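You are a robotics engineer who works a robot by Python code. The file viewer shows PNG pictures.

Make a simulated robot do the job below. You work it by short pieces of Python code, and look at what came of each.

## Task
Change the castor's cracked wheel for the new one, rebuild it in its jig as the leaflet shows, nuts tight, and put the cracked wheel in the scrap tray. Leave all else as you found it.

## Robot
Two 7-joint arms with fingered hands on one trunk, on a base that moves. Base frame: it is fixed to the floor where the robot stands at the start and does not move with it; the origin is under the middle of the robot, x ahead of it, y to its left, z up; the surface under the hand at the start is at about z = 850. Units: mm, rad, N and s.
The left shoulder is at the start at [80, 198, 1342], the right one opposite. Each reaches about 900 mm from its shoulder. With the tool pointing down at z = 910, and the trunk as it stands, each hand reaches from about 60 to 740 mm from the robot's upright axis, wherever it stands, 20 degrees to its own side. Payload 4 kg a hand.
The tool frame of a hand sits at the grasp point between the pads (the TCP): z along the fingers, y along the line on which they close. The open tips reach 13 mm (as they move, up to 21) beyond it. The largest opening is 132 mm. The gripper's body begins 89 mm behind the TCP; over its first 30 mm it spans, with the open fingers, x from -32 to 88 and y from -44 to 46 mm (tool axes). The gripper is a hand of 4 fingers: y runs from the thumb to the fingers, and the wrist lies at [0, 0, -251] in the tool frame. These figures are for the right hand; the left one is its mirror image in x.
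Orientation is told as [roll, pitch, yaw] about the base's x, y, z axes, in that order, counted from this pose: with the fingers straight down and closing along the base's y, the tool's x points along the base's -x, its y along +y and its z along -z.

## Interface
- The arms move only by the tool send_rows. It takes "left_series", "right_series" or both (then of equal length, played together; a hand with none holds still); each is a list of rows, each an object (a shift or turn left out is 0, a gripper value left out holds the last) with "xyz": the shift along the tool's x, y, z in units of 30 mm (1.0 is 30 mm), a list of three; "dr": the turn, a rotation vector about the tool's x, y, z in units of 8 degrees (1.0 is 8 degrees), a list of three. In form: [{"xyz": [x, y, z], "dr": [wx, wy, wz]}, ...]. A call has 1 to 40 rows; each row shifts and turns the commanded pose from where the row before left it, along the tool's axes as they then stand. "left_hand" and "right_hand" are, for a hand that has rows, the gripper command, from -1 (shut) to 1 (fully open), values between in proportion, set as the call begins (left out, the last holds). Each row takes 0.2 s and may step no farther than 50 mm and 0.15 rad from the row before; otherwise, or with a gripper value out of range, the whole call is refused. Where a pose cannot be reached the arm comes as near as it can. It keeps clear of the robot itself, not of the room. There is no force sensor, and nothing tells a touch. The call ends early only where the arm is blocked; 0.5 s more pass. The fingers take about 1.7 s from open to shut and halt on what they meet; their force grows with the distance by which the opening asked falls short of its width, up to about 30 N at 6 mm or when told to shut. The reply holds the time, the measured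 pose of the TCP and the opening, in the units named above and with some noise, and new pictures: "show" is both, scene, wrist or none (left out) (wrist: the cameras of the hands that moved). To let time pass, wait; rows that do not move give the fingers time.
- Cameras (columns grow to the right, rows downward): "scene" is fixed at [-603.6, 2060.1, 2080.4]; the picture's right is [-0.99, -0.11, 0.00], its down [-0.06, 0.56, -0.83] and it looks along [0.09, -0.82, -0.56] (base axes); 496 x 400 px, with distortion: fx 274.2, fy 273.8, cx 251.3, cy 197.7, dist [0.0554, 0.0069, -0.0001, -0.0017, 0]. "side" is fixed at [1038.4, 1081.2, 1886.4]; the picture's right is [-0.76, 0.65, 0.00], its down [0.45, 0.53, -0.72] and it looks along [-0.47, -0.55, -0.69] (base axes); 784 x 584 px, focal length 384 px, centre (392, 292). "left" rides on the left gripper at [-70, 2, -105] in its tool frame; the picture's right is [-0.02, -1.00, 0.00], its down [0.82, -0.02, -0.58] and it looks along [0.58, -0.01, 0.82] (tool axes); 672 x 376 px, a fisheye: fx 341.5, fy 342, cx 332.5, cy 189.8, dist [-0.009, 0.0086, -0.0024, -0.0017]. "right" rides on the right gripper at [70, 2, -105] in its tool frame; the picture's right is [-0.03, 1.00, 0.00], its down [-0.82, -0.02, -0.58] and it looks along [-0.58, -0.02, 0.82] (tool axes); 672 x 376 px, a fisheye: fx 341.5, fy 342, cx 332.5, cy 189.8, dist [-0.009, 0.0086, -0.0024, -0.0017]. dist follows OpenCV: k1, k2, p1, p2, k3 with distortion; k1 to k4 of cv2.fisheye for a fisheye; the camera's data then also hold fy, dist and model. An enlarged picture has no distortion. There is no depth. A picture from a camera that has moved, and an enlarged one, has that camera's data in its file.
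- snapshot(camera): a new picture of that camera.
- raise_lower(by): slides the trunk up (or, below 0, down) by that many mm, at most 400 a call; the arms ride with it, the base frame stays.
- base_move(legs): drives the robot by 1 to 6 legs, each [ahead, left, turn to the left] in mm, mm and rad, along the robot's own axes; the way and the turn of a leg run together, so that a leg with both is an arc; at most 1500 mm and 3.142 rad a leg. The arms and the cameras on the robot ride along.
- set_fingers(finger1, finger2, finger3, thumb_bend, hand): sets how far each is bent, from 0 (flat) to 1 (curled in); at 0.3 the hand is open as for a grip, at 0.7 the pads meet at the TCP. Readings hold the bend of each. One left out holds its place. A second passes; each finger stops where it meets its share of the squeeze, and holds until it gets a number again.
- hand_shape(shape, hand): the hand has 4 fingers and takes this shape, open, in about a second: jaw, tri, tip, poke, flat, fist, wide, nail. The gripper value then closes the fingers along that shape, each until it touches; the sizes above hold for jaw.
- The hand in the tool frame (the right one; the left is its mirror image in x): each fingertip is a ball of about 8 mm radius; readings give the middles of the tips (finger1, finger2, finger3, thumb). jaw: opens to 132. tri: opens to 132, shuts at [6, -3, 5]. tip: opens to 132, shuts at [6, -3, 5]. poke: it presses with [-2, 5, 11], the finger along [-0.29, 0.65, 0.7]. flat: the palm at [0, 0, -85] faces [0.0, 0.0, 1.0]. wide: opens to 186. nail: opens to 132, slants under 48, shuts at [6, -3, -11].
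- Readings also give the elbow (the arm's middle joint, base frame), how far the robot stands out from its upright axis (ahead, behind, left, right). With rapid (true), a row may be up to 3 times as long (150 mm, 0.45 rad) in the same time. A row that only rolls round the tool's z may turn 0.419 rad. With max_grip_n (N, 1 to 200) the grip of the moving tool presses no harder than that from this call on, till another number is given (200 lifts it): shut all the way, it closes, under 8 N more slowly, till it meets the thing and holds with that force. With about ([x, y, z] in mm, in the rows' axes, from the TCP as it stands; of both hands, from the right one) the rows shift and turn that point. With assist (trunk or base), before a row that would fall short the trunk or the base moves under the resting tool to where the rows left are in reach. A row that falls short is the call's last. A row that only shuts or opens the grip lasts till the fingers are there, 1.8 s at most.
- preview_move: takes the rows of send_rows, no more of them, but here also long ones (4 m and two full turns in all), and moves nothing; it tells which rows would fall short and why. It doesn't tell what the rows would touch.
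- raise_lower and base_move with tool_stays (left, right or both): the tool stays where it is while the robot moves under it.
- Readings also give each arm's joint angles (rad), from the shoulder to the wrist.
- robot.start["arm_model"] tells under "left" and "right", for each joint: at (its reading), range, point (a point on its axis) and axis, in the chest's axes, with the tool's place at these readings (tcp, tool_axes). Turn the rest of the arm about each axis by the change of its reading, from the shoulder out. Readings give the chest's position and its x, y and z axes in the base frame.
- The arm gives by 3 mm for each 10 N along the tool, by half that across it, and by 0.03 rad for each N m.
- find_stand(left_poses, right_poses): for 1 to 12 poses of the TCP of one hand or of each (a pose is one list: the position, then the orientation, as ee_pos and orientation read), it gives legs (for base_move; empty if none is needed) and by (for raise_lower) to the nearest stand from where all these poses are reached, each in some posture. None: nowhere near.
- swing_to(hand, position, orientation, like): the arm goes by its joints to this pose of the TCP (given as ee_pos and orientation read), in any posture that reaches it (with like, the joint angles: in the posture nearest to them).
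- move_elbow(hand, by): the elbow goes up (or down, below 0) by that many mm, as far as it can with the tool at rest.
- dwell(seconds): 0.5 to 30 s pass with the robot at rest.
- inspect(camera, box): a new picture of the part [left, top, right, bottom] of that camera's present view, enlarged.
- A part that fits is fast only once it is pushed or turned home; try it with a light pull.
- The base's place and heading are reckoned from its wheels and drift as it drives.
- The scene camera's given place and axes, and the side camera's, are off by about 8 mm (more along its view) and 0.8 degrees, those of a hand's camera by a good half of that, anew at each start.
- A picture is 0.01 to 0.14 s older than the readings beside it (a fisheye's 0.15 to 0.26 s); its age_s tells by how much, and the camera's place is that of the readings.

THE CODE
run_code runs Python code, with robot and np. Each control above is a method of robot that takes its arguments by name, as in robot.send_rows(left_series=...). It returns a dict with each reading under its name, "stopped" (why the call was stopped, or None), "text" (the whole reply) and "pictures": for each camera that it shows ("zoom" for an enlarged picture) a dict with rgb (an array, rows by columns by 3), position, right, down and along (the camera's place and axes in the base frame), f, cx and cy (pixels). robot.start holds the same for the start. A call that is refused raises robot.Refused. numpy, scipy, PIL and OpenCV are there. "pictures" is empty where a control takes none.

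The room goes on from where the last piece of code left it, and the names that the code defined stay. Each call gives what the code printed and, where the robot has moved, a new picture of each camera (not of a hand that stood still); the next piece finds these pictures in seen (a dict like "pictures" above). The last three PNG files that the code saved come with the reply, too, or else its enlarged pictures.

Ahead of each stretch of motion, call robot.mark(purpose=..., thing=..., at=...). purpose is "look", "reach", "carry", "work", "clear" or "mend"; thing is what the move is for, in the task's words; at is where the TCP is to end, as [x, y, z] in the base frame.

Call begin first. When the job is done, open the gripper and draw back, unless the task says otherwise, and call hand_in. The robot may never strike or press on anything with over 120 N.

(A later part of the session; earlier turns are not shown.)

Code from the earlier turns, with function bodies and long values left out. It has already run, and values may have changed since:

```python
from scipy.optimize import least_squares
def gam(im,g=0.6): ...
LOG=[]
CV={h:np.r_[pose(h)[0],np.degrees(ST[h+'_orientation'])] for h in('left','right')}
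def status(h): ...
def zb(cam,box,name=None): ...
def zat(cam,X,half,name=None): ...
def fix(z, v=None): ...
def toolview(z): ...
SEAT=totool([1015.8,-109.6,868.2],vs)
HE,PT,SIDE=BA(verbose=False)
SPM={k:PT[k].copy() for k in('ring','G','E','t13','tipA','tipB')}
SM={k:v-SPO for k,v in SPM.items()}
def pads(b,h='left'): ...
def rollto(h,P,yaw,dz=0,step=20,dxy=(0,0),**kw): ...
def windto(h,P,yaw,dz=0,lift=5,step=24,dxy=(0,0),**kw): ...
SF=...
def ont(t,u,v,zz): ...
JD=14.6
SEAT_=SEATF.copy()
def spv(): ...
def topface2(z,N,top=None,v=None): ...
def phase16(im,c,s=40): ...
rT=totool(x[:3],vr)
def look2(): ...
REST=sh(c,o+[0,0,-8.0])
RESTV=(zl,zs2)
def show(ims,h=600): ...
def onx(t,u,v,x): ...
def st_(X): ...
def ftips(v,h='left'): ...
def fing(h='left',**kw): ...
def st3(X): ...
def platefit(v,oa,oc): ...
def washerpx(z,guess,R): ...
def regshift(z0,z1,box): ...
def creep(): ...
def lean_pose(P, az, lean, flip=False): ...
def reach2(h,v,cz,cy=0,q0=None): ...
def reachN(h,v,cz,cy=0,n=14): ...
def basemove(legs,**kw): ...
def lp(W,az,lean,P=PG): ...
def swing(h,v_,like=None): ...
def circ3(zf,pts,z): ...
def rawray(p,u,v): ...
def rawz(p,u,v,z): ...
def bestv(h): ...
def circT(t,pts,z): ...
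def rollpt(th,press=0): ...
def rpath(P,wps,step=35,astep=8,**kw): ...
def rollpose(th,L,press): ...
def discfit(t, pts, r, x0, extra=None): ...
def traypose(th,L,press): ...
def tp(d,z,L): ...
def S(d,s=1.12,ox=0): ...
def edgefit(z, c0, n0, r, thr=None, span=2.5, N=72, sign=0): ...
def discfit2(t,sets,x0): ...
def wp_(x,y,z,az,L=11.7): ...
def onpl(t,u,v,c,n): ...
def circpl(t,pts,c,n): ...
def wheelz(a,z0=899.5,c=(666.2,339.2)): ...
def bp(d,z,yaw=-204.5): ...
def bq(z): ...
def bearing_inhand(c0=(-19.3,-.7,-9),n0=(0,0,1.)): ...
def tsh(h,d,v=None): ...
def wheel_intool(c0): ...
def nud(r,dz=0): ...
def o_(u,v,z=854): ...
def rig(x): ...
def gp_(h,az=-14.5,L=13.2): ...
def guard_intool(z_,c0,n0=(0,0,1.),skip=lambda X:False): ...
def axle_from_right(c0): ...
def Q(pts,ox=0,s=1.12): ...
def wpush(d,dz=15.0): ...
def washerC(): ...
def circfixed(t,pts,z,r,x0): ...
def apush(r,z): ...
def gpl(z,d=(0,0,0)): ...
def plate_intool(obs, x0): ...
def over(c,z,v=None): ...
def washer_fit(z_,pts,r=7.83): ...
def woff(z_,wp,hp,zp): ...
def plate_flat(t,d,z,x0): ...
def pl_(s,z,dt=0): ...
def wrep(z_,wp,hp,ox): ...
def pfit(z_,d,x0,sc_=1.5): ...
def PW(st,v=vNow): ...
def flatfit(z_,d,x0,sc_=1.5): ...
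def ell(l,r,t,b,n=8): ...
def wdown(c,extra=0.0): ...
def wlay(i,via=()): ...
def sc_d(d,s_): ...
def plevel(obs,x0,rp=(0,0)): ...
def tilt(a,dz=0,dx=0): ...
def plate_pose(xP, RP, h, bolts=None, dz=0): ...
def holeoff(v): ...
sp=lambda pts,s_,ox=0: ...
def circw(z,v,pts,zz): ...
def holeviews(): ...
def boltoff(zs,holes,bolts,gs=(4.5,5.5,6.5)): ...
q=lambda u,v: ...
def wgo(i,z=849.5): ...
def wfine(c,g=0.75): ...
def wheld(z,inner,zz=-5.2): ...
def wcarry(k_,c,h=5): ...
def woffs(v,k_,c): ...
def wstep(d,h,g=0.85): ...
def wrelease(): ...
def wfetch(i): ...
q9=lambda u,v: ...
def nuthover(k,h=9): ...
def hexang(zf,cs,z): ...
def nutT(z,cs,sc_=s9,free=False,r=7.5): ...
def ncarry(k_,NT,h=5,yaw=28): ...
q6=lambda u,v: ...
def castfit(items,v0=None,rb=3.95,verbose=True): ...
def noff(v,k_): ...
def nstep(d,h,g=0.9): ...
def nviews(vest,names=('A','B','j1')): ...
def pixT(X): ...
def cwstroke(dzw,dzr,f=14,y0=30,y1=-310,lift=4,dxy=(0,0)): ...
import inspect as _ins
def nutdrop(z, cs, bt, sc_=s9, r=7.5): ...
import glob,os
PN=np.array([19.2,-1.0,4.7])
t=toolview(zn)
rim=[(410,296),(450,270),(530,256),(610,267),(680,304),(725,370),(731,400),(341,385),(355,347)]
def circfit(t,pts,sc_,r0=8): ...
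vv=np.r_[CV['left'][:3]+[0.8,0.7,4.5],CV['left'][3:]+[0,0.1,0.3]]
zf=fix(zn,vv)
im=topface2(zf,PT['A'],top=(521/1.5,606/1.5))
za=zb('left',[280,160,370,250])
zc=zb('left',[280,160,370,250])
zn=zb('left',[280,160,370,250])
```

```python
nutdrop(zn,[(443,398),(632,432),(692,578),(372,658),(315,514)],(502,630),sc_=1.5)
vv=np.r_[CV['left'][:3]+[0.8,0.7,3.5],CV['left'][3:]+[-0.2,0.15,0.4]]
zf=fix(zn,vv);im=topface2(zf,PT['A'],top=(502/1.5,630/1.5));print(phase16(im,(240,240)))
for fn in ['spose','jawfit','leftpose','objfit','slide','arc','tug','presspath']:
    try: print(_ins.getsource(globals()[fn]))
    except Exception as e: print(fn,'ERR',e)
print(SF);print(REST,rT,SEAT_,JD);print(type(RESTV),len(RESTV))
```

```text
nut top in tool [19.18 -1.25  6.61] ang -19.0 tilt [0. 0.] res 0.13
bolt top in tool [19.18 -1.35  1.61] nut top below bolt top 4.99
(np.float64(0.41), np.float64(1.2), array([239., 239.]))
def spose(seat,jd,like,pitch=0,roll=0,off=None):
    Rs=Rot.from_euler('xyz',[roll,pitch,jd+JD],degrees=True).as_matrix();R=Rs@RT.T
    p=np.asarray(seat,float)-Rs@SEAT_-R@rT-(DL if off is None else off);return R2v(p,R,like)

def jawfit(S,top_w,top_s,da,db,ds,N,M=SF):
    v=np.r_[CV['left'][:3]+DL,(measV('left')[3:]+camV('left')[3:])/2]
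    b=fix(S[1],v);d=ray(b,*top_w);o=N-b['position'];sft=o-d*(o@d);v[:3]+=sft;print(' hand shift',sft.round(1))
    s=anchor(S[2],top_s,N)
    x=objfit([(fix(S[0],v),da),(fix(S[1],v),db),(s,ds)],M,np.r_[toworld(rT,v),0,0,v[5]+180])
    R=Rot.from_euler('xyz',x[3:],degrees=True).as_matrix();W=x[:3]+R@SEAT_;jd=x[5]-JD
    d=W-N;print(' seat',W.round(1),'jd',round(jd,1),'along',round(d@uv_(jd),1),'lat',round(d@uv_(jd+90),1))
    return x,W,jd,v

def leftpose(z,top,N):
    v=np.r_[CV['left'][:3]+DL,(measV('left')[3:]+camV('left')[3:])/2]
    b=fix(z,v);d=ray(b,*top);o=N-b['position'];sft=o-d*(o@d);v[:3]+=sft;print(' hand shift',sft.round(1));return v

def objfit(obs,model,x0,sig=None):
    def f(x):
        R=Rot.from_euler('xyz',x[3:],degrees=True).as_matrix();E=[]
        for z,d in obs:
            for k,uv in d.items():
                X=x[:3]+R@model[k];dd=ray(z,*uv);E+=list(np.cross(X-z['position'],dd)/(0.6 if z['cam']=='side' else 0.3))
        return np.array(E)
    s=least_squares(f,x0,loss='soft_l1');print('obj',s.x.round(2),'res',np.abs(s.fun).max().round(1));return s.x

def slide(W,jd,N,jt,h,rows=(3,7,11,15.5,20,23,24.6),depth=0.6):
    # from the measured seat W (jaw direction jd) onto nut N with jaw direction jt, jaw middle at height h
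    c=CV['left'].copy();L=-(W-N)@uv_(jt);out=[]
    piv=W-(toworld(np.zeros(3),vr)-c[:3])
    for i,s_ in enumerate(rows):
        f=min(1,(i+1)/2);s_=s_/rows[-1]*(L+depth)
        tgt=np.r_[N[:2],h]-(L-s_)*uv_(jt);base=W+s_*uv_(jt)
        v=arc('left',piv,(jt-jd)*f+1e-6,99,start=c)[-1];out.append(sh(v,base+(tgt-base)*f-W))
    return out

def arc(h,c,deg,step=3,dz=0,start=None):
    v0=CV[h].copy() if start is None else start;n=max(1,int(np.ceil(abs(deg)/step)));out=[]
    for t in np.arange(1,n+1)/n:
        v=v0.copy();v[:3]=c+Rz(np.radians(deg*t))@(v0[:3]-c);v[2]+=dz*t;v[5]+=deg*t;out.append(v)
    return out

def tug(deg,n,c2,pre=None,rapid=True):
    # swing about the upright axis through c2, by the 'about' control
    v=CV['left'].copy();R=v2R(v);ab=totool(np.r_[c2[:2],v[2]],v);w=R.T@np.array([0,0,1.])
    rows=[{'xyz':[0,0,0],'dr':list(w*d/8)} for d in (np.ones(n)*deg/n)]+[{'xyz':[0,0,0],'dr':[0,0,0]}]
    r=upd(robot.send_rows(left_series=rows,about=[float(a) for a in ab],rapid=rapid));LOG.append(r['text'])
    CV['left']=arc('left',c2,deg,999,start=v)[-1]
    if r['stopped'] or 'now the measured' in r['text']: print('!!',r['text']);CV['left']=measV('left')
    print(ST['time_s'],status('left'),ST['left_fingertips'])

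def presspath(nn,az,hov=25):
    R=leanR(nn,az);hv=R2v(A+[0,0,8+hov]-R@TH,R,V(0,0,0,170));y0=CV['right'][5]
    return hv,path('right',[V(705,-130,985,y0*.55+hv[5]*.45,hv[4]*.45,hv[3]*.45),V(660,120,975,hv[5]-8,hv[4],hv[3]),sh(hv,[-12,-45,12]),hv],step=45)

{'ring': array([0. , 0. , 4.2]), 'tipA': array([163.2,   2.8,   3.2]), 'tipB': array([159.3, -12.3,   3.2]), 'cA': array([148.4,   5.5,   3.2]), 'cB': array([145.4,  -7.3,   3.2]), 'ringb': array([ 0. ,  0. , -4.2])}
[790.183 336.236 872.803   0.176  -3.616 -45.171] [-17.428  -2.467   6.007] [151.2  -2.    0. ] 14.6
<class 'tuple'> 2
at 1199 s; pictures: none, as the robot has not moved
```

```python
import re
def lg(txt,key):
    m=re.search(key+r': (\[.*?\])\n',txt);return np.array(eval(m.group(1))) if m else None
rows=[]
for i,tx in enumerate(LOG):
    m=re.search(r'time_s: ([\d.]+)',tx)
    if not m: continue
    tt=float(m.group(1))
    if tt>420: break
    lp_=lg(tx,'left_ee_pos');lo=lg(tx,'left_orientation');rp_=lg(tx,'right_ee_pos');ro=lg(tx,'right_orientation');b=lg(tx,'robot x, y, heading');ch=lg(tx,'chest position');lb=lg(tx,'left_bend')
    if lp_ is None: continue
    print(i,tt,'L',lp_.round(0).astype(int).tolist(),np.degrees(lo).round(0).astype(int).tolist(),'R',rp_.round(0).astype(int).tolist(),np.degrees(ro).round(0).astype(int).tolist(),'ch',ch.round(0).astype(int).tolist() if ch is not None else None, lb.tolist() if lb is not None else '')
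```

```text
[222, 2, 1291] [0.01, 0.64, 0.64, 0.95]
78 222.2 L [688, 277, 927] [0, 0, 25] R [597, 73, 924] [0, 0, 40] ch [223, 4, 1285] [0.01, 0.68, 0.67, 0.98]
79 227.8 L [748, 23, 888] [0, 0, -105] R [698, -299, 956] [0, 0, 60] ch [224, 1, 1288] [0.01, 0.68, 0.67, 0.97]
80 228.9 L [746, 24, 878] [0, 0, -105] R [698, -299, 956] [0, 0, 60] ch [224, 0, 1288] [0.01, 0.68, 0.67, 0.97]
81 234.1 L [721, 282, 922] [0, 0, 45] R [698, -298, 956] [0, 0, 60] ch [224, 2, 1289] [0.01, 0.64, 0.64, 0.96]
82 239.3 L [721, 279, 925] [0, 0, 35] R [698, -299, 957] [0, 0, 60] ch [222, 1, 1285] [0.01, 0.7, 0.7, 0.49]
83 244.5 L [719, 282, 920] [0, 0, 45] R [698, -299, 957] [0, 0, 60] ch [223, 2, 1288] [0.01, 0.65, 0.65, 0.97]
84 249.7 L [722, 279, 926] [0, 0, 35] R [697, -299, 957] [0, 0, 60] ch [221, 1, 1283] [0.01, 0.7, 0.7, 0.49]
85 255.3 L [720, 281, 921] [0, 0, 46] R [700, -298, 956] [0, 0, 60] ch [223, 2, 1287] [0.01, 0.65, 0.65, 0.98]
86 260.5 L [720, 279, 922] [0, 0, 35] R [700, -298, 956] [0, 0, 60] ch [224, 2, 1284] [0.01, 0.68, 0.68, 0.97]
87 265.4 L [719, 281, 921] [0, 0, 46] R [700, -298, 956] [0, 0, 60] ch [223, 1, 1288] [0.01, 0.65, 0.65, 0.97]
88 270.6 L [721, 280, 922] [0, 0, 36] R [700, -298, 956] [0, 0, 60] ch [223, 2, 1283] [0.01, 0.67, 0.68, 0.98]
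89 275.5 L [720, 282, 923] [0, 0, 45] R [700, -298, 956] [0, 0, 60] ch [224, 1, 1288] [0.01, 0.65, 0.65, 0.97]
90 280.6 L [720, 277, 924] [0, 0, 35] R [700, -298, 956] [0, 0, 60] ch [223, 1, 1284] [0.01, 0.67, 0.68, 0.99]
91 284.1 L [690, 265, 923] [0, 0, -170] R [700, -298, 956] [0, 0, 60] ch [223, 1, 1286] [0.01, 0.64, 0.64, 0.96]
92 287.7 L [725, 274, 926] [0, 0, 15] R [700, -298, 956] [0, 0, 60] ch [224, 0, 1280] [0.01, 0.68, 0.68, 0.97]
93 292.4 L [747, -24, 886] [0, 0, -105] R [699, -299, 956] [0, 0, 60] ch [224, 1, 1277] [0.01, 0.68, 0.68, 0.97]
94 293.5 L [746, -24, 874] [0, 0, -105] R [699, -299, 956] [0, 0, 60] ch [224, 1, 1277] [0.01, 0.68, 0.68, 0.97]
95 299.2 L [678, 352, 922] [0, 0, 48] R [699, -298, 956] [0, 0, 60] ch [224, 2, 1277] [0.01, 0.64, 0.64, 0.96]
96 302.1 L [654, 349, 925] [0, 0, 138] R [697, -300, 957] [0, 0, 60] ch [222, 1, 1273] [0.01, 0.7, 0.7, 0.49]
97 304.3 L [654, 350, 955] [0, 0, 138] R [698, -298, 992] [0, 0, 60] ch [222, 2, 1308] [0.01, 0.64, 0.64, 0.95]
98 307.4 L [567, 5, 867] [0, 0, -167] R [699, -298, 990] [0, 0, 60] ch [223, 0, 1305] [0.64, 0.65, 0.65, 0.48]
99 308.5 L [562, 6, 850] [0, 0, -168] R [699, -298, 990] [0, 0, 60] ch [223, 0, 1305] [0.64, 0.65, 0.65, 0.48]
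100 310.0 L [562, 5, 850] [0, 0, -168] R [699, -298, 990] [0, 0, 60] ch [222, 0, 1305] [0.72, 0.73, 0.72, 0.54]
101 311.1 L [560, 7, 870] [0, 0, -168] R [699, -298, 990] [0, 0, 60] ch [224, 0, 1302] [0.72, 0.73, 0.72, 0.55]
102 315.7 L [778, 231, 912] [0, 0, -41] R [699, -298, 990] [0, 0, 60] ch [224, 1, 1301] [0.72, 0.73, 0.72, 0.55]
103 317.2 L [768, 248, 909] [0, 0, -41] R [699, -298, 992] [0, 0, 60] ch [223, 1, 1299] [0.72, 0.73, 0.72, 0.55]
104 319.1 L [790, 283, 909] [0, 0, -23] R [700, -297, 991] [0, 0, 60] ch [224, 2, 1298] [0.72, 0.73, 0.72, 0.55]
105 321.8 L [788, 399, 910] [0, 0, 27] R [699, -299, 991] [0, 0, 60] ch [224, 2, 1298] [0.72, 0.73, 0.72, 0.55]
106 325.1 L [762, 504, 850] [0, 0, 9] R [699, -298, 992] [0, 0, 60] ch [224, 2, 1298] [0.76, 0.75, 0.76, 0.86]
107 327.5 L [803, 383, 909] [0, 8, 24] R [698, -298, 991] [0, 0, 60] ch [224, 3, 1303] [0.64, 0.64, 0.64, 0.49]
108 328.9 L [800, 382, 885] [0, 8, 19] R [699, -298, 991] [0, 0, 60] ch [224, 2, 1302] [0.64, 0.64, 0.64, 0.49]
109 330.4 L [800, 382, 886] [0, 8, 19] R [699, -299, 991] [0, 0, 60] ch [224, 2, 1302] [0.72, 0.75, 0.72, 0.53]
110 332.1 L [800, 382, 885] [0, 8, 19] R [699, -298, 991] [0, 0, 60] ch [224, 2, 1302] [0.66, 0.66, 0.66, 0.5]
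111 333.0 L [800, 380, 868] [0, -3, 19] R [698, -299, 991] [0, 0, 60] ch [224, 1, 1306] [0.66, 0.66, 0.66, 0.5]
112 334.3 L [800, 380, 867] [0, -3, 19] R [699, -298, 991] [0, 0, 60] ch [225, 1, 1306] [0.7, 0.75, 0.75, 0.53]
113 335.9 L [810, 383, 890] [0, -3, 19] R [699, -298, 991] [0, 0, 60] ch [225, 1, 1306] [0.72, 0.75, 0.75, 0.56]
114 338.4 L [758, 505, 856] [0, -18, 8] R [699, -298, 991] [0, 0, 60] ch [223, 2, 1306] [0.72, 0.75, 0.75, 0.56]
115 339.8 L [757, 505, 858] [0, -18, 8] R [699, -298, 991] [0, 0, 60] ch [223, 2, 1306] [0.65, 0.66, 0.66, 0.5]
116 340.7 L [752, 503, 889] [0, -15, 8] R [699, -298, 991] [0, 0, 60] ch [224, 2, 1304] [0.66, 0.66, 0.66, 0.51]
117 346.5 L [678, 351, 921] [0, 0, 50] R [698, -299, 991] [0, 0, 60] ch [223, 1, 1312] [0.01, 0.64, 0.64, 0.41]
118 351.6 L [677, 349, 924] [0, 0, 41] R [697, -299, 992] [0, 0, 60] ch [221, 2, 1302] [0.01, 0.72, 0.71, 0.47]
119 356.9 L [674, 355, 909] [0, 0, 64] R [699, -298, 990] [0, 0, 60] ch [223, 0, 1310] [0.69, 0.69, 0.69, 0.52]
120 358.6 L [674, 355, 909] [0, 0, 64] R [698, -298, 990] [0, 0, 60] ch [222, 0, 1310] [0.76, 0.73, 0.73, 0.86]
121 361.1 L [649, 346, 910] [0, 0, 155] R [698, -298, 990] [0, 0, 60] ch [223, 2, 1314] [0.77, 0.73, 0.72, 0.87]
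122 363.1 L [651, 346, 924] [0, 0, 154] R [698, -298, 990] [0, 0, 60] ch [223, 2, 1314] [0.64, 0.64, 0.64, 0.5]
123 366.6 L [752, 504, 873] [0, 0, 8] R [698, -297, 990] [0, 0, 60] ch [223, 2, 1310] [0.64, 0.64, 0.64, 0.5]
124 367.9 L [755, 505, 849] [0, 0, 8] R [699, -297, 990] [0, 0, 60] ch [223, 2, 1310] [0.64, 0.64, 0.64, 0.5]
125 369.4 L [755, 505, 850] [0, 0, 8] R [699, -297, 990] [0, 0, 60] ch [223, 2, 1310] [0.72, 0.73, 0.73, 0.55]
126 371.3 L [755, 506, 875] [0, 0, 8] R [699, -297, 990] [0, 0, 60] ch [223, 2, 1310] [0.72, 0.73, 0.73, 0.55]
127 374.4 L [780, 234, 913] [0, 0, -40] R [699, -298, 990] [0, 0, 60] ch [224, 1, 1309] [0.76, 0.75, 0.76, 0.86]
128 377.4 L [795, 344, 890] [0, -7, -44] R [698, -298, 990] [0, 0, 60] ch [224, 1, 1309] [0.61, 0.62, 0.62, 0.6]
129 378.3 L [796, 348, 872] [0, -7, -44] R [699, -298, 990] [0, 0, 60] ch [224, 0, 1309] [0.6, 0.6, 0.6, 0.6]
130 383.4 L [796, 346, 900] [0, -7, -44] R [699, -298, 990] [0, 0, 60] ch [224, 0, 1309] [0.63, 0.64, 0.71, 0.66]
131 385.5 L [775, 231, 918] [9, -5, -38] R [698, -298, 990] [0, 0, 60] ch [224, 1, 1308] [0.63, 0.64, 0.71, 0.66]
132 387.5 L [761, 250, 914] [9, -5, -39] R [699, -299, 992] [0, 0, 60] ch [224, 0, 1308] [0.63, 0.64, 0.71, 0.66]
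133 388.6 L [776, 270, 914] [9, -6, -27] R [698, -299, 992] [0, 0, 60] ch [223, 0, 1308] [0.64, 0.64, 0.7, 0.66]
134 389.7 L [788, 295, 914] [9, -5, -15] R [699, -299, 991] [0, 0, 60] ch [224, 0, 1308] [0.66, 0.65, 0.69, 0.65]
135 390.8 L [794, 321, 915] [9, -6, -4] R [699, -298, 991] [0, 0, 60] ch [224, 0, 1308] [0.65, 0.65, 0.69, 0.67]
136 392.6 L [795, 365, 912] [4, -6, 15] R [699, -299, 991] [0, 0, 60] ch [225, 2, 1307] [0.63, 0.64, 0.7, 0.67]
137 394.4 L [765, 424, 911] [2, -6, 44] R [699, -299, 990] [0, 0, 60] ch [225, 0, 1306] [0.66, 0.65, 0.69, 0.66]
138 396.1 L [796, 351, 910] [2, -6, 9] R [699, -298, 990] [0, 0, 60] ch [223, 1, 1308] [0.62, 0.64, 0.71, 0.68]
139 397.8 L [789, 304, 913] [2, -6, -12] R [699, -298, 990] [0, 0, 60] ch [223, 1, 1308] [0.63, 0.64, 0.69, 0.67]
140 399.7 L [751, 240, 911] [2, -6, -45] R [699, -299, 990] [0, 0, 60] ch [224, 1, 1307] [0.64, 0.65, 0.7, 0.65]
141 400.3 L [748, 241, 912] [2, -6, -46] R [699, -299, 991] [0, 0, 60] ch [223, 1, 1307] [0.64, 0.65, 0.7, 0.65]
142 401.8 L [758, 433, 910] [2, -6, 54] R [699, -299, 991] [0, 0, 60] ch [225, 1, 1306] [0.64, 0.64, 0.7, 0.68]
143 408.9 L [788, 391, 914] [2, -6, 30] R [666, 339, 951] [-37, 6, 165] ch [225, 3, 1306] [0.63, 0.64, 0.7, 0.68]
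144 410.5 L [783, 389, 913] [2, -5, 30] R [663, 336, 932] [-37, 6, 165] ch [224, 2, 1306] [0.67, 0.65, 0.68, 0.63]
145 412.8 L [747, 437, 914] [2, -6, 58] R [662, 337, 930] [-37, 6, 165] ch [223, 1, 1306] [0.72, 0.65, 0.7, 0.67]
146 414.4 L [747, 437, 914] [2, -6, 58] R [662, 338, 950] [-37, 6, 165] ch [222, 3, 1307] [0.72, 0.65, 0.7, 0.66]
147 415.7 L [753, 433, 912] [2, -6, 58] R [663, 338, 950] [-37, 6, 165] ch [222, 4, 1307] [0.72, 0.65, 0.7, 0.68]
148 418.8 L [754, 433, 912] [2, -6, 58] R [681, 345, 927] [-37, 6, 165] ch [223, 4, 1307] [0.6, 0.65, 0.69, 0.61]
at 1199 s; pictures: none, as the robot has not moved
```

```python
def lrows(i0,i1):
  for i in range(i0,min(i1,len(LOG))):
    tx=LOG[i];m=re.search(r'time_s: ([\d.]+)',tx)
    if not m: continue
    tt=float(m.group(1))
    lp_=lg(tx,'left_ee_pos');lo=lg(tx,'left_orientation');rp_=lg(tx,'right_ee_pos');ro=lg(tx,'right_orientation');ch=lg(tx,'chest position');lb=lg(tx,'left_bend')
    if lp_ is None: continue
    print(i,tt,'L',*lp_.round(0).astype(int),'|',*np.degrees(lo).round(0).astype(int),'R',*rp_.round(0).astype(int),'|',*np.degrees(ro).round(0).astype(int),'ch',*(ch.round(0).astype(int)[::2] if ch is not None else []), lb.tolist() if lb is not None else lg(tx,'left_fingertips')[0])
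lrows(0,62);print();lrows(148,170)
```

```text
0 15.2 L 619 529 963 | 0 0 112 R 907 -113 906 | 0 0 0 ch 224 1293 [0.3, 0.3, 0.3, 0.3]
1 16.7 L 619 529 963 | 0 0 112 R 901 -111 876 | 0 0 0 ch 225 1293 [0.3, 0.3, 0.3, 0.3]
2 17.3 L 619 529 963 | 0 0 112 R 902 -111 874 | 0 0 0 ch 224 1293 [0.3, 0.3, 0.3, 0.3]
3 18.5 L 619 529 963 | 0 0 112 R 902 -112 873 | 0 0 0 ch 225 1293 [0.3, 0.3, 0.3, 0.3]
4 20.2 L 619 529 963 | 0 0 112 R 899 -112 918 | 0 0 0 ch 225 1293 [0.3, 0.3, 0.3, 0.3]
5 23.0 L 619 529 963 | 0 0 112 R 574 165 920 | 0 0 43 ch 223 1292 [0.3, 0.3, 0.3, 0.3]
6 25.5 L 619 529 963 | 0 0 112 R 564 158 883 | 0 -18 43 ch 224 1295 [0.3, 0.3, 0.3, 0.3]
7 27.8 L 619 529 963 | 0 0 112 R 567 158 874 | 0 1 43 ch 224 1295 [0.3, 0.3, 0.3, 0.3]
8 28.4 L 619 529 963 | 0 0 112 R 567 158 874 | 0 1 43 ch 224 1295 [0.3, 0.3, 0.3, 0.3]
9 30.3 L 619 529 963 | 0 0 112 R 568 159 920 | 0 0 43 ch 224 1295 [0.3, 0.3, 0.3, 0.3]
10 34.7 L 619 529 963 | 0 0 112 R 572 165 870 | 4 -8 36 ch 224 1295 [0.3, 0.3, 0.3, 0.3]
11 35.4 L 620 529 963 | 0 0 112 R 573 167 867 | 4 -7 36 ch 224 1295 [0.3, 0.3, 0.3, 0.3]
12 36.0 L 619 529 963 | 0 0 112 R 573 166 868 | 5 -7 36 ch 224 1295 [0.3, 0.3, 0.3, 0.3]
13 37.3 L 619 529 963 | 0 0 112 R 569 163 879 | 5 -7 36 ch 224 1295 [0.3, 0.3, 0.3, 0.3]
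14 41.2 L 619 529 964 | 0 0 112 R 587 180 915 | -2 1 43 ch 222 1299 [0.3, 0.3, 0.3, 0.3]
15 42.9 L 619 529 963 | 0 0 112 R 599 200 918 | -2 0 43 ch 223 1299 [0.3, 0.3, 0.3, 0.3]
16 44.4 L 619 529 963 | 0 0 112 R 612 187 918 | -2 0 52 ch 224 1298 [0.3, 0.3, 0.3, 0.3]
17 46.5 L 619 529 963 | 0 0 112 R 654 170 917 | -2 0 77 ch 223 1298 [0.3, 0.3, 0.3, 0.3]
18 48.6 L 619 529 963 | 0 0 112 R 724 181 915 | -2 0 118 ch 224 1298 [0.3, 0.3, 0.3, 0.3]
19 52.4 L 619 529 963 | 0 0 112 R 620 178 916 | -2 0 43 ch 223 1300 [0.3, 0.3, 0.3, 0.3]
20 54.3 L 619 529 963 | 0 0 112 R 633 199 916 | -2 0 43 ch 224 1300 [0.3, 0.3, 0.3, 0.3]
21 54.7 L 619 529 963 | 0 0 112 R 638 193 915 | -2 0 45 ch 224 1300 [0.3, 0.3, 0.3, 0.3]
22 55.3 L 619 529 963 | 0 0 112 R 642 192 915 | -2 0 49 ch 223 1300 [0.3, 0.3, 0.3, 0.3]
23 56.2 L 619 529 963 | 0 0 112 R 650 185 916 | -2 0 55 ch 224 1300 [0.3, 0.3, 0.3, 0.3]
24 57.2 L 619 529 963 | 0 0 112 R 670 174 915 | -2 0 67 ch 224 1300 [0.3, 0.3, 0.3, 0.3]
25 59.9 L 620 529 963 | 0 0 112 R 758 182 915 | -2 0 118 ch 224 1298 [0.3, 0.3, 0.3, 0.3]
26 64.0 L 620 529 963 | 0 0 112 R 580 247 924 | -2 5 42 ch 224 1302 [0.3, 0.3, 0.3, 0.3]
27 65.8 L 619 529 963 | 0 0 112 R 595 271 923 | -2 5 42 ch 224 1302 [0.3, 0.3, 0.3, 0.3]
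28 72.1 L 619 529 963 | 0 0 112 R 635 246 923 | -2 4 70 ch 222 1296 [0.3, 0.3, 0.3, 0.3]
29 76.4 L 619 529 963 | 0 0 112 R 602 250 900 | -1 -8 55 ch 224 1297 [0.3, 0.3, 0.3, 0.3]
30 77.2 L 619 529 963 | 0 0 112 R 600 252 899 | -1 -8 51 ch 223 1297 [0.3, 0.3, 0.3, 0.3]
31 78.5 L 619 529 963 | 0 0 112 R 600 252 899 | -1 -8 51 ch 223 1297 [0.3, 0.3, 0.3, 0.3]
32 80.9 L 619 529 963 | 0 0 112 R 599 252 900 | -1 -8 51 ch 222 1296 [0.3, 0.3, 0.3, 0.3]
33 82.5 L 619 529 964 | 0 0 112 R 598 256 893 | -1 -12 50 ch 222 1297 [0.3, 0.3, 0.3, 0.3]
34 83.5 L 619 529 964 | 0 0 112 R 598 256 892 | -1 -12 50 ch 222 1297 [0.3, 0.3, 0.3, 0.3]
35 84.4 L 619 529 963 | 0 0 112 R 597 258 890 | 0 -15 49 ch 222 1297 [0.3, 0.3, 0.3, 0.3]
36 86.5 L 619 529 963 | 0 0 112 R 597 259 888 | 0 -15 49 ch 222 1296 [0.3, 0.3, 0.3, 0.3]
37 90.5 L 619 529 963 | 0 0 112 R 598 258 896 | 0 -15 48 ch 222 1297 [0.3, 0.3, 0.3, 0.3]
38 92.2 L 619 529 963 | 0 0 112 R 609 272 886 | -3 -22 48 ch 222 1297 [0.3, 0.3, 0.3, 0.3]
39 93.6 L 619 529 964 | 0 0 112 R 607 271 889 | -3 -22 49 ch 222 1297 [0.3, 0.3, 0.3, 0.3]
40 95.7 L 620 529 964 | 0 0 112 R 608 271 887 | -3 -22 49 ch 224 1297 [0.3, 0.3, 0.3, 0.3]
41 96.8 L 620 528 964 | 0 0 112 R 608 272 886 | -3 -22 49 ch 223 1297 [0.3, 0.3, 0.3, 0.3]
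42 98.1 L 619 528 964 | 0 0 112 R 606 273 888 | -3 -22 49 ch 222 1297 [0.3, 0.3, 0.3, 0.3]
43 100.8 L 621 530 963 | 0 0 112 R 608 273 886 | -3 -22 49 ch 222 1297 [0.3, 0.3, 0.3, 0.3]
44 102.5 L 621 529 963 | 0 0 112 R 607 274 889 | -3 -23 49 ch 223 1297 [0.3, 0.3, 0.3, 0.3]
45 103.6 L 621 529 963 | 0 0 112 R 606 272 890 | -3 -22 49 ch 222 1297 [0.3, 0.3, 0.3, 0.3]
46 105.5 L 621 529 963 | 0 0 112 R 607 272 886 | -3 -22 49 ch 222 1296 [0.3, 0.3, 0.3, 0.3]
47 107.2 L 621 529 963 | 0 0 112 R 615 281 888 | -3 -22 49 ch 222 1296 [0.3, 0.3, 0.3, 0.3]
48 109.5 L 621 530 963 | 0 0 112 R 614 281 886 | -3 -22 48 ch 221 1296 [0.3, 0.3, 0.3, 0.3]
49 114.3 L 621 529 963 | 0 0 112 R 616 281 887 | -3 -22 48 ch 221 1296 [0.7, 0.7, 0.7, 0.52]
50 116.2 L 621 530 963 | 0 0 112 R 609 272 888 | -3 -22 49 ch 222 1296 [0.69, 0.68, 0.68, 0.52]
51 118.0 L 621 530 963 | 0 0 112 R 584 246 953 | -1 -18 50 ch 222 1296 [0.69, 0.68, 0.68, 0.52]
52 121.7 L 621 530 963 | 0 0 112 R 584 246 952 | -1 -18 50 ch 222 1296 [0.69, 0.68, 0.68, 0.52]
53 124.1 L 621 530 963 | 0 0 112 R 598 262 874 | 1 -17 48 ch 222 1296 [0.69, 0.68, 0.68, 0.52]
54 125.5 L 621 529 963 | 0 0 112 R 598 262 876 | 2 -17 48 ch 222 1296 [0.69, 0.68, 0.68, 0.52]
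55 128.3 L 621 529 963 | 0 0 112 R 597 72 923 | 0 0 40 ch 223 1297 [0.69, 0.68, 0.68, 0.52]
56 133.7 L 754 242 955 | -18 0 98 R 597 72 923 | 0 0 40 ch 223 1300 [0.0, 0.68, 0.68, 0.51]
57 135.4 L 761 246 981 | -41 0 98 R 598 72 923 | 0 0 40 ch 222 1300 [0.0, 0.68, 0.68, 0.51]
58 139.5 L 763 246 977 | -41 0 98 R 598 72 923 | 0 0 40 ch 222 1300 [0.0, 0.68, 0.68, 0.51]
59 143.6 L 765 246 973 | -41 0 98 R 598 72 923 | 0 0 40 ch 222 1300 [0.0, 0.68, 0.68, 0.51]
60 145.1 L 771 262 975 | -41 1 99 R 597 71 924 | 0 0 40 ch 224 1295 [0.0, 0.68, 0.68, 0.51]
61 147.6 L 754 264 974 | -41 0 97 R 597 72 923 | 0 0 40 ch 222 1294 [0.0, 0.68, 0.68, 0.51]

148 418.8 L 754 433 912 | 2 -6 58 R 681 345 927 | -37 6 165 ch 223 1307 [0.6, 0.65, 0.69, 0.61]
149 420.3 L 764 441 914 | 0 -13 47 R 681 345 927 | -37 6 165 ch 222 1307 [0.6, 0.65, 0.7, 0.61]
150 424.9 L 764 442 916 | 0 -5 47 R 681 345 927 | -37 6 165 ch 222 1307 [0.66, 0.63, 0.63, 0.64]
151 427.5 L 763 442 919 | 0 -5 47 R 661 340 954 | -37 6 165 ch 224 1306 [0.67, 0.69, 0.66, 0.64]
152 428.9 L 758 434 922 | 0 -5 45 R 661 340 954 | -37 6 165 ch 224 1306 [0.66, 0.69, 0.66, 0.65]
153 430.3 L 707 465 919 | 0 -5 72 R 661 340 954 | -37 6 165 ch 222 1304 [0.66, 0.69, 0.66, 0.65]
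154 435.5 L 786 337 881 | 0 -4 -45 R 693 -300 992 | 0 0 60 ch 224 1310 [0.66, 0.69, 0.66, 0.65]
155 436.5 L 787 334 873 | 0 -4 -45 R 693 -300 992 | 0 0 60 ch 224 1310 [0.66, 0.69, 0.66, 0.65]
156 438.4 L 785 335 914 | 0 -4 -45 R 693 -300 992 | 0 0 60 ch 224 1311 [0.6, 0.64, 0.64, 0.6]
157 443.1 L 676 354 922 | 0 0 54 R 693 -300 992 | 0 0 60 ch 224 1316 [0.0, 0.64, 0.64, 0.14]
158 448.0 L 681 349 927 | 0 0 34 R 693 -300 992 | 0 0 60 ch 223 1312 [0.0, 0.7, 0.71, 0.16]
159 453.0 L 676 356 923 | 0 0 57 R 694 -300 992 | 0 0 60 ch 222 1316 [0.0, 0.65, 0.65, 0.14]
160 458.3 L 678 353 927 | 0 0 49 R 694 -300 992 | 0 0 60 ch 223 1312 [0.0, 0.7, 0.7, 0.16]
161 463.4 L 676 355 922 | 0 0 57 R 693 -300 992 | 0 0 60 ch 223 1315 [0.0, 0.65, 0.65, 0.3]
162 468.8 L 678 354 925 | 0 0 48 R 694 -300 992 | 0 0 60 ch 223 1313 [0.0, 0.68, 0.68, 0.31]
163 473.5 L 675 354 924 | 0 0 57 R 694 -300 992 | 0 0 60 ch 223 1314 [0.0, 0.65, 0.65, 0.3]
164 478.8 L 679 352 925 | 0 0 48 R 693 -301 992 | 0 0 60 ch 223 1308 [0.0, 0.69, 0.69, 0.31]
165 483.8 L 677 354 924 | 0 0 57 R 694 -300 992 | 0 0 60 ch 224 1313 [0.0, 0.65, 0.65, 0.22]
166 488.5 L 685 346 925 | 0 0 21 R 693 -300 992 | 0 0 60 ch 223 1309 [0.0, 0.68, 0.67, 0.22]
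167 489.5 L 684 346 931 | 0 0 21 R 693 -300 992 | 0 0 60 ch 222 1307 [0.0, 0.69, 0.7, 0.22]
168 491.5 L 685 344 922 | 0 0 20 R 694 -300 992 | 0 0 60 ch 222 1307 [0.0, 0.65, 0.65, 0.17]
169 493.4 L 678 351 923 | 0 0 49 R 694 -300 992 | 0 0 60 ch 222 1307 [0.0, 0.67, 0.69, 0.17]
at 1199 s; pictures: none, as the robot has not moved
```

```python
s_=robot.snapshot(camera='left')['pictures']['left']
zr_=zb('left',[480,185,540,245]);zj_=zb('left',[375,0,465,70]);zB_=zb('left',[290,275,380,330])
show([zr_['rgb'],zj_['rgb'],zB_['rgb']],500)
show([r['rgb'] for r in RESTV],600)
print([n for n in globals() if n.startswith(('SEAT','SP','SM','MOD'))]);print({k_:PT[k_].round(1) for k_ in ['ring','G','E','t13','tipA','tipB']})
print(sorted(os.listdir('/workdir/runs/start0'))[:60])
```

```text
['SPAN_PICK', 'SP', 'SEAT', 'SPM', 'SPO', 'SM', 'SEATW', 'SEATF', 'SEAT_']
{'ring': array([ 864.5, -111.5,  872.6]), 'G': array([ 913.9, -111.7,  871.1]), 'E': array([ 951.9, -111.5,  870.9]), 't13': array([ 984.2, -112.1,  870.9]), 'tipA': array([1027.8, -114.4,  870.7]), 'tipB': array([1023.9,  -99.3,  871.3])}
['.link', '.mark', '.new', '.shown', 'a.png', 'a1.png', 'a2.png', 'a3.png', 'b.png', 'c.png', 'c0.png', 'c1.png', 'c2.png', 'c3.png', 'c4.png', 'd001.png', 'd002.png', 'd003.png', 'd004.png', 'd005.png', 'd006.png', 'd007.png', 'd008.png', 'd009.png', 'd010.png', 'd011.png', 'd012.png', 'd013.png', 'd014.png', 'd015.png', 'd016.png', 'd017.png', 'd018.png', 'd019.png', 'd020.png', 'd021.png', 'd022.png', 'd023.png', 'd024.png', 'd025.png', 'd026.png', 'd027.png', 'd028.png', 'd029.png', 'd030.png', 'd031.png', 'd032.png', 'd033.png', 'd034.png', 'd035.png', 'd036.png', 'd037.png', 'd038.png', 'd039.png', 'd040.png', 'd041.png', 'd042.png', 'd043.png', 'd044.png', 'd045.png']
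at 1199 s; pictures: d337.png, d338.png
```

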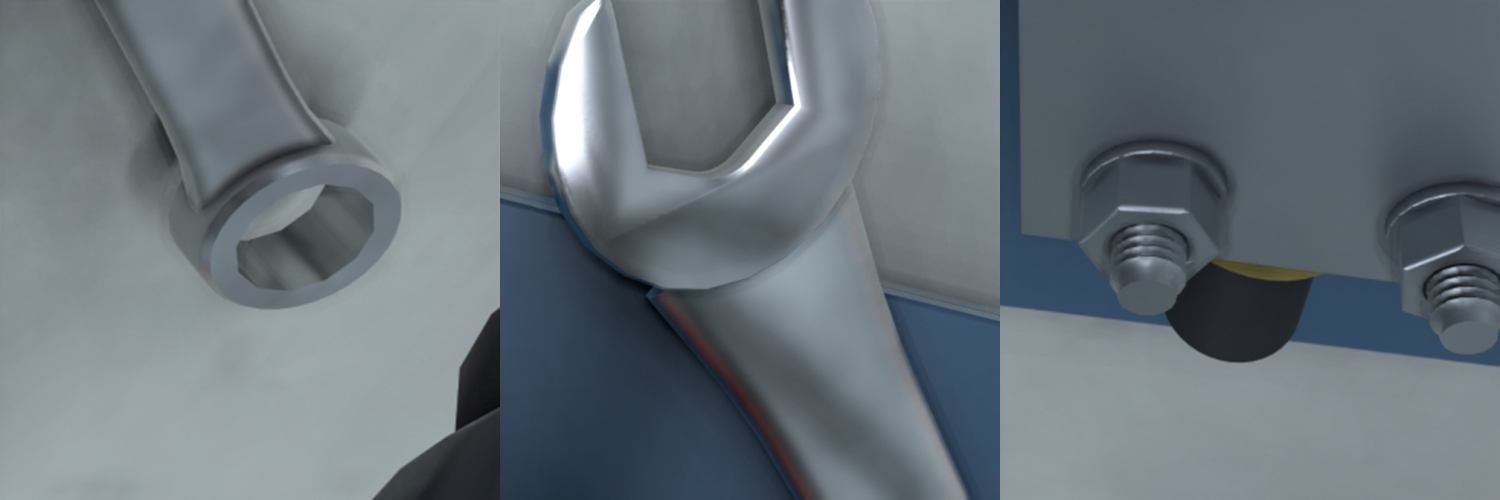

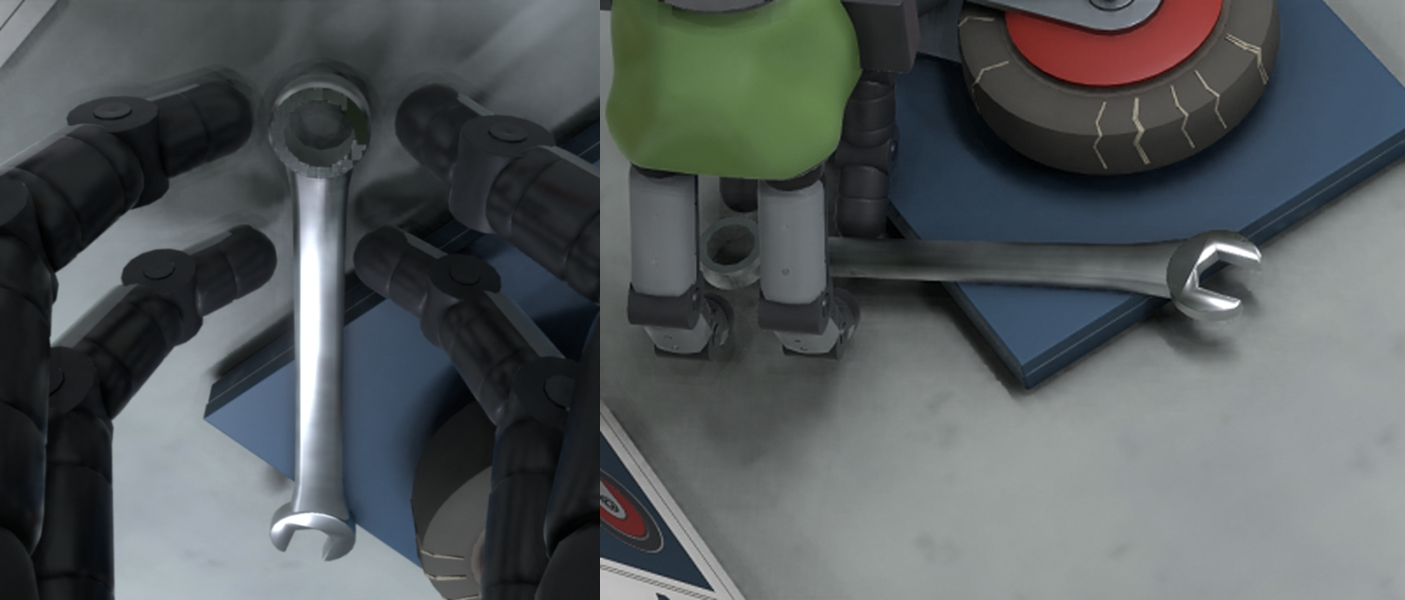

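```python
from PIL import Image, ImageDraw
fs=sorted(glob.glob('/workdir/runs/start0/*.png'),key=os.path.getmtime)
print([os.path.basename(f) for f in fs[:70]])
def sheet(fl,w=310,cols=6):
    ims=[]
    for f in fl:
        im=Image.open(f).convert('RGB');im.thumbnail((w,w));c=Image.new('RGB',(w,w*3//4));im.thumbnail((w,w*3//4));c.paste(im);ImageDraw.Draw(c).text((3,3),os.path.basename(f),fill=(255,255,0));ims.append(np.array(c))
    while len(ims)%cols: ims.append(ims[0]*0)
    return np.vstack([np.hstack(ims[i:i+cols]) for i in range(0,len(ims),cols)])
Image.fromarray(sheet(fs[:36])).save('sheet.png')
print(SPM,SEAT,SM if isinstance(SM,dict) else type(SM))
```

```text
['a3.png', 'a1.png', 'side.png', 'left.png', 'za.png', 'z2.png', 'zn.png', 'zq.png', 't2.png', 'c.png', 'r.png', 't4.png', 't3.png', 'a.png', 'b.png', 't.png', 'zl.png', 'c0.png', 'c1.png', 'c2.png', 'c3.png', 'c4.png', 'd001.png', 'd002.png', 'd003.png', 'a2.png', 'd004.png', 'd005.png', 'd006.png', 'd007.png', 'd008.png', 'd009.png', 'd010.png', 'd011.png', 'd012.png', 'd013.png', 'd014.png', 'd015.png', 'd016.png', 'd017.png', 'd018.png', 'd019.png', 'd020.png', 'd021.png', 'd022.png', 'd023.png', 'd024.png', 'd025.png', 'd026.png', 'd027.png', 'd028.png', 'd029.png', 'd030.png', 'd031.png', 'd032.png', 'd_r.png', 'd033.png', 'd034.png', 'd035.png', 'd036.png', 'd037.png', 'd038.png', 'd039.png', 'd040.png', 'd041.png', 'd042.png', 'd043.png', 'd044.png', 'd045.png', 'd046.png']
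{'ring': array([ 864.482, -111.517,  872.567]), 'G': array([ 913.89 , -111.681,  871.064]), 'E': array([ 951.853, -111.478,  870.893]), 't13': array([ 984.201, -112.082,  870.939]), 'tipA': array([1027.79 , -114.433,  870.691]), 'tipB': array([1023.898,  -99.308,  871.279]), 'cA': array([1013. , -117.1,  871.5]), 'cB': array([1010. , -104.3,  871.5])} [-113.804    3.996    6.411] {'ring': array([-0.118,  0.083,  3.567]), 'G': array([49.29 , -0.081,  2.064]), 'E': array([87.253,  0.122,  1.893]), 't13': array([119.601,  -0.482,   1.939]), 'tipA': array([163.19 ,  -2.833,   1.691]), 'tipB': array([159.298,  12.292,   2.279]), 'cA': array([148.4,  -5.5,   2.5]), 'cB': array([145.4,   7.3,   2.5])}
at 1199 s; pictures: sheet.png
```

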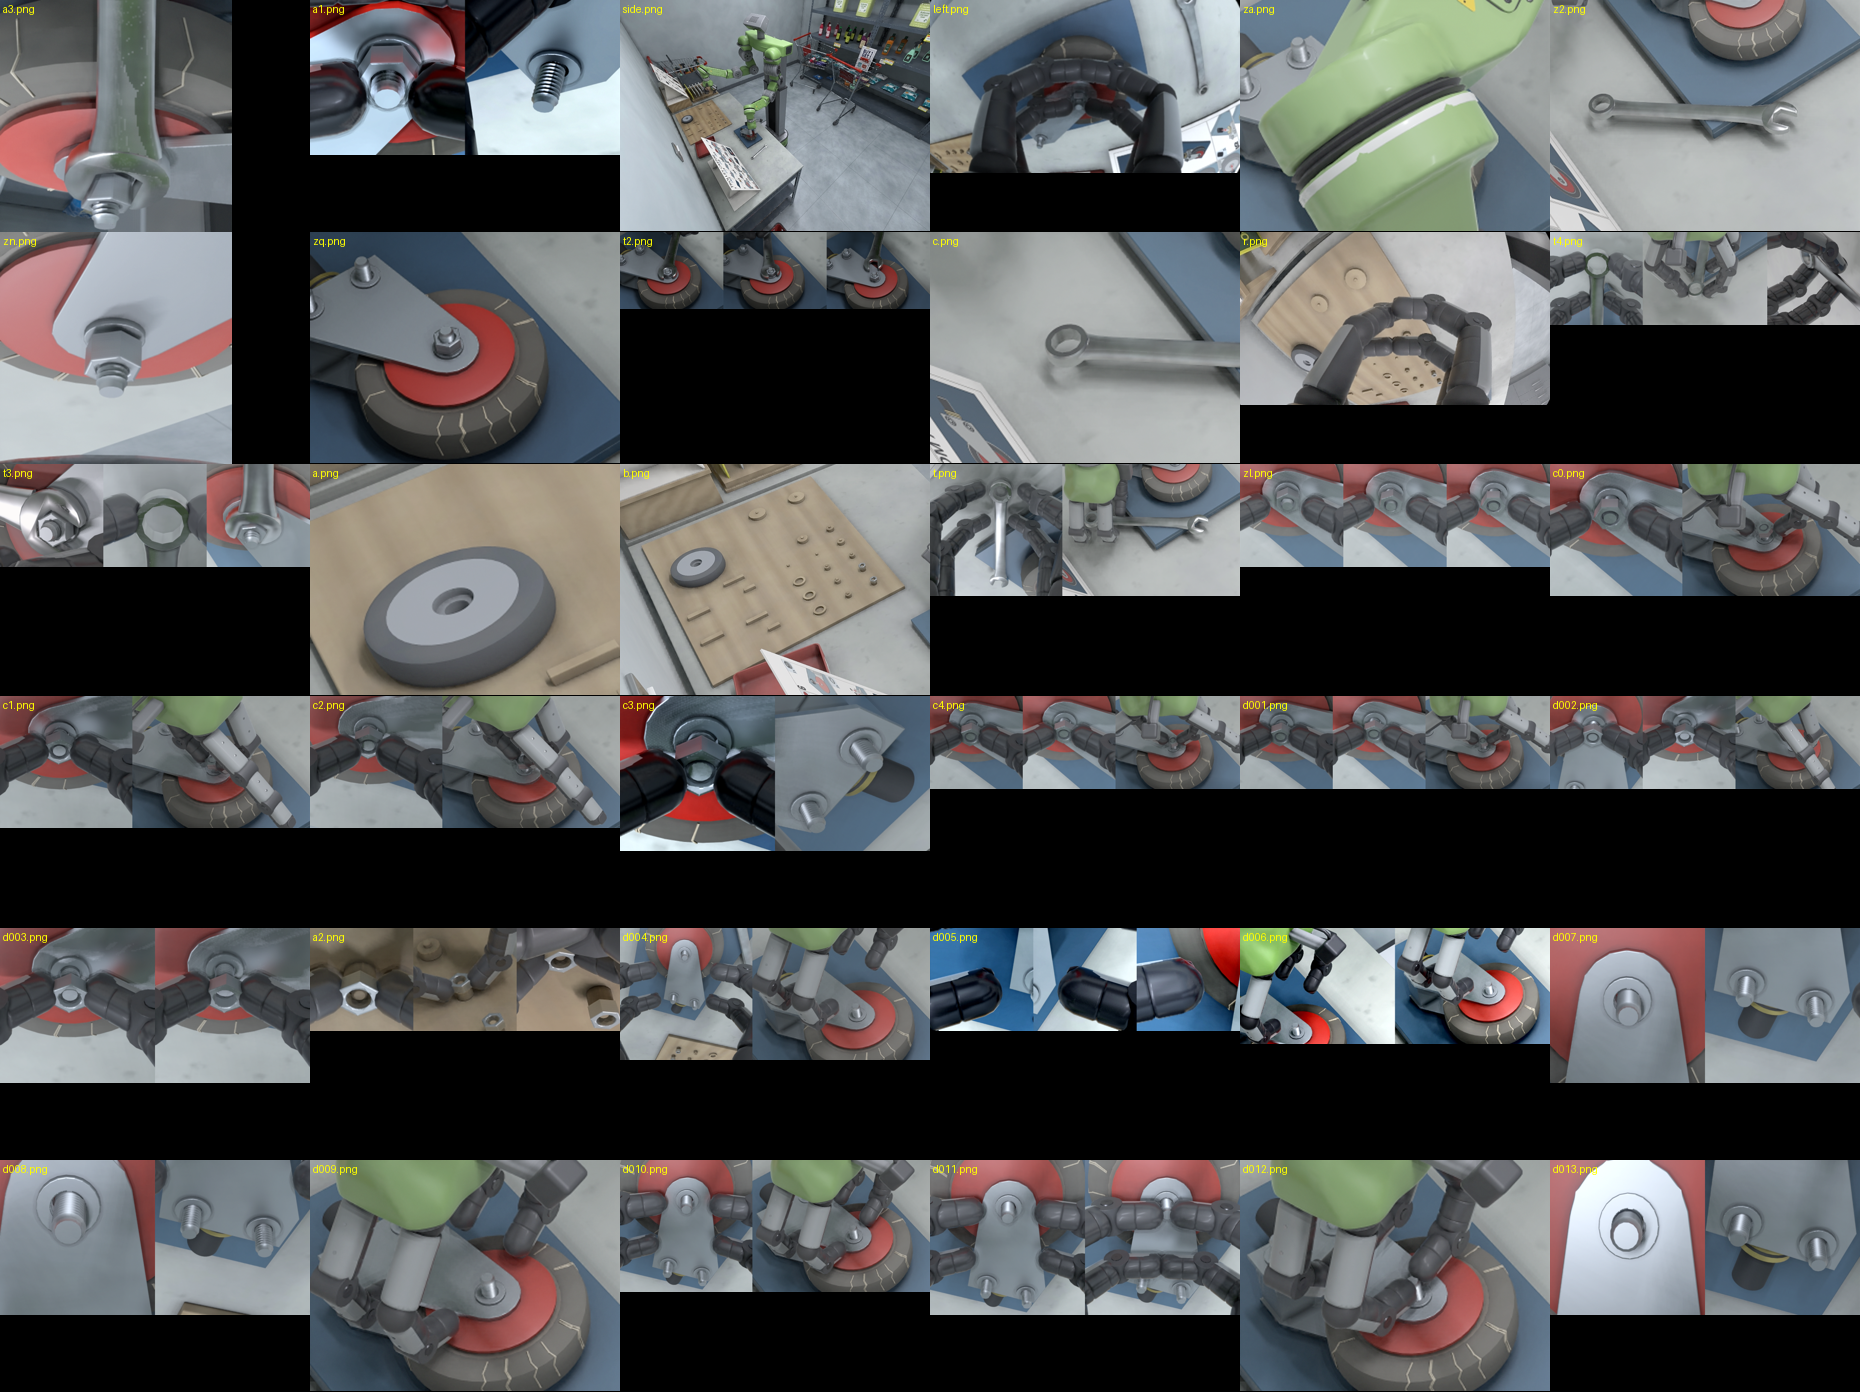

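```python
names=['zsp','r1','r2','r3','r4','r5','r6','r7','spf','zs1','zs2','zb1','zb2','zb3','l3','g1','s7','g3']
ims=[]
for n in names:
    im=Image.fromarray(globals()[n]['rgb']);im.thumbnail((310,310));c=Image.new('RGB',(310,310));c.paste(im);ImageDraw.Draw(c).text((3,3),n,fill=(255,255,0));ims.append(np.array(c))
Image.fromarray(np.vstack([np.hstack(ims[i:i+6]) for i in range(0,18,6)])).save('sheet.png')
zh=zat('side',np.array([940,-115,862.]),130);show([zh['rgb']],800)
```

```text
at 1199 s; pictures: sheet.png, d339.png
```

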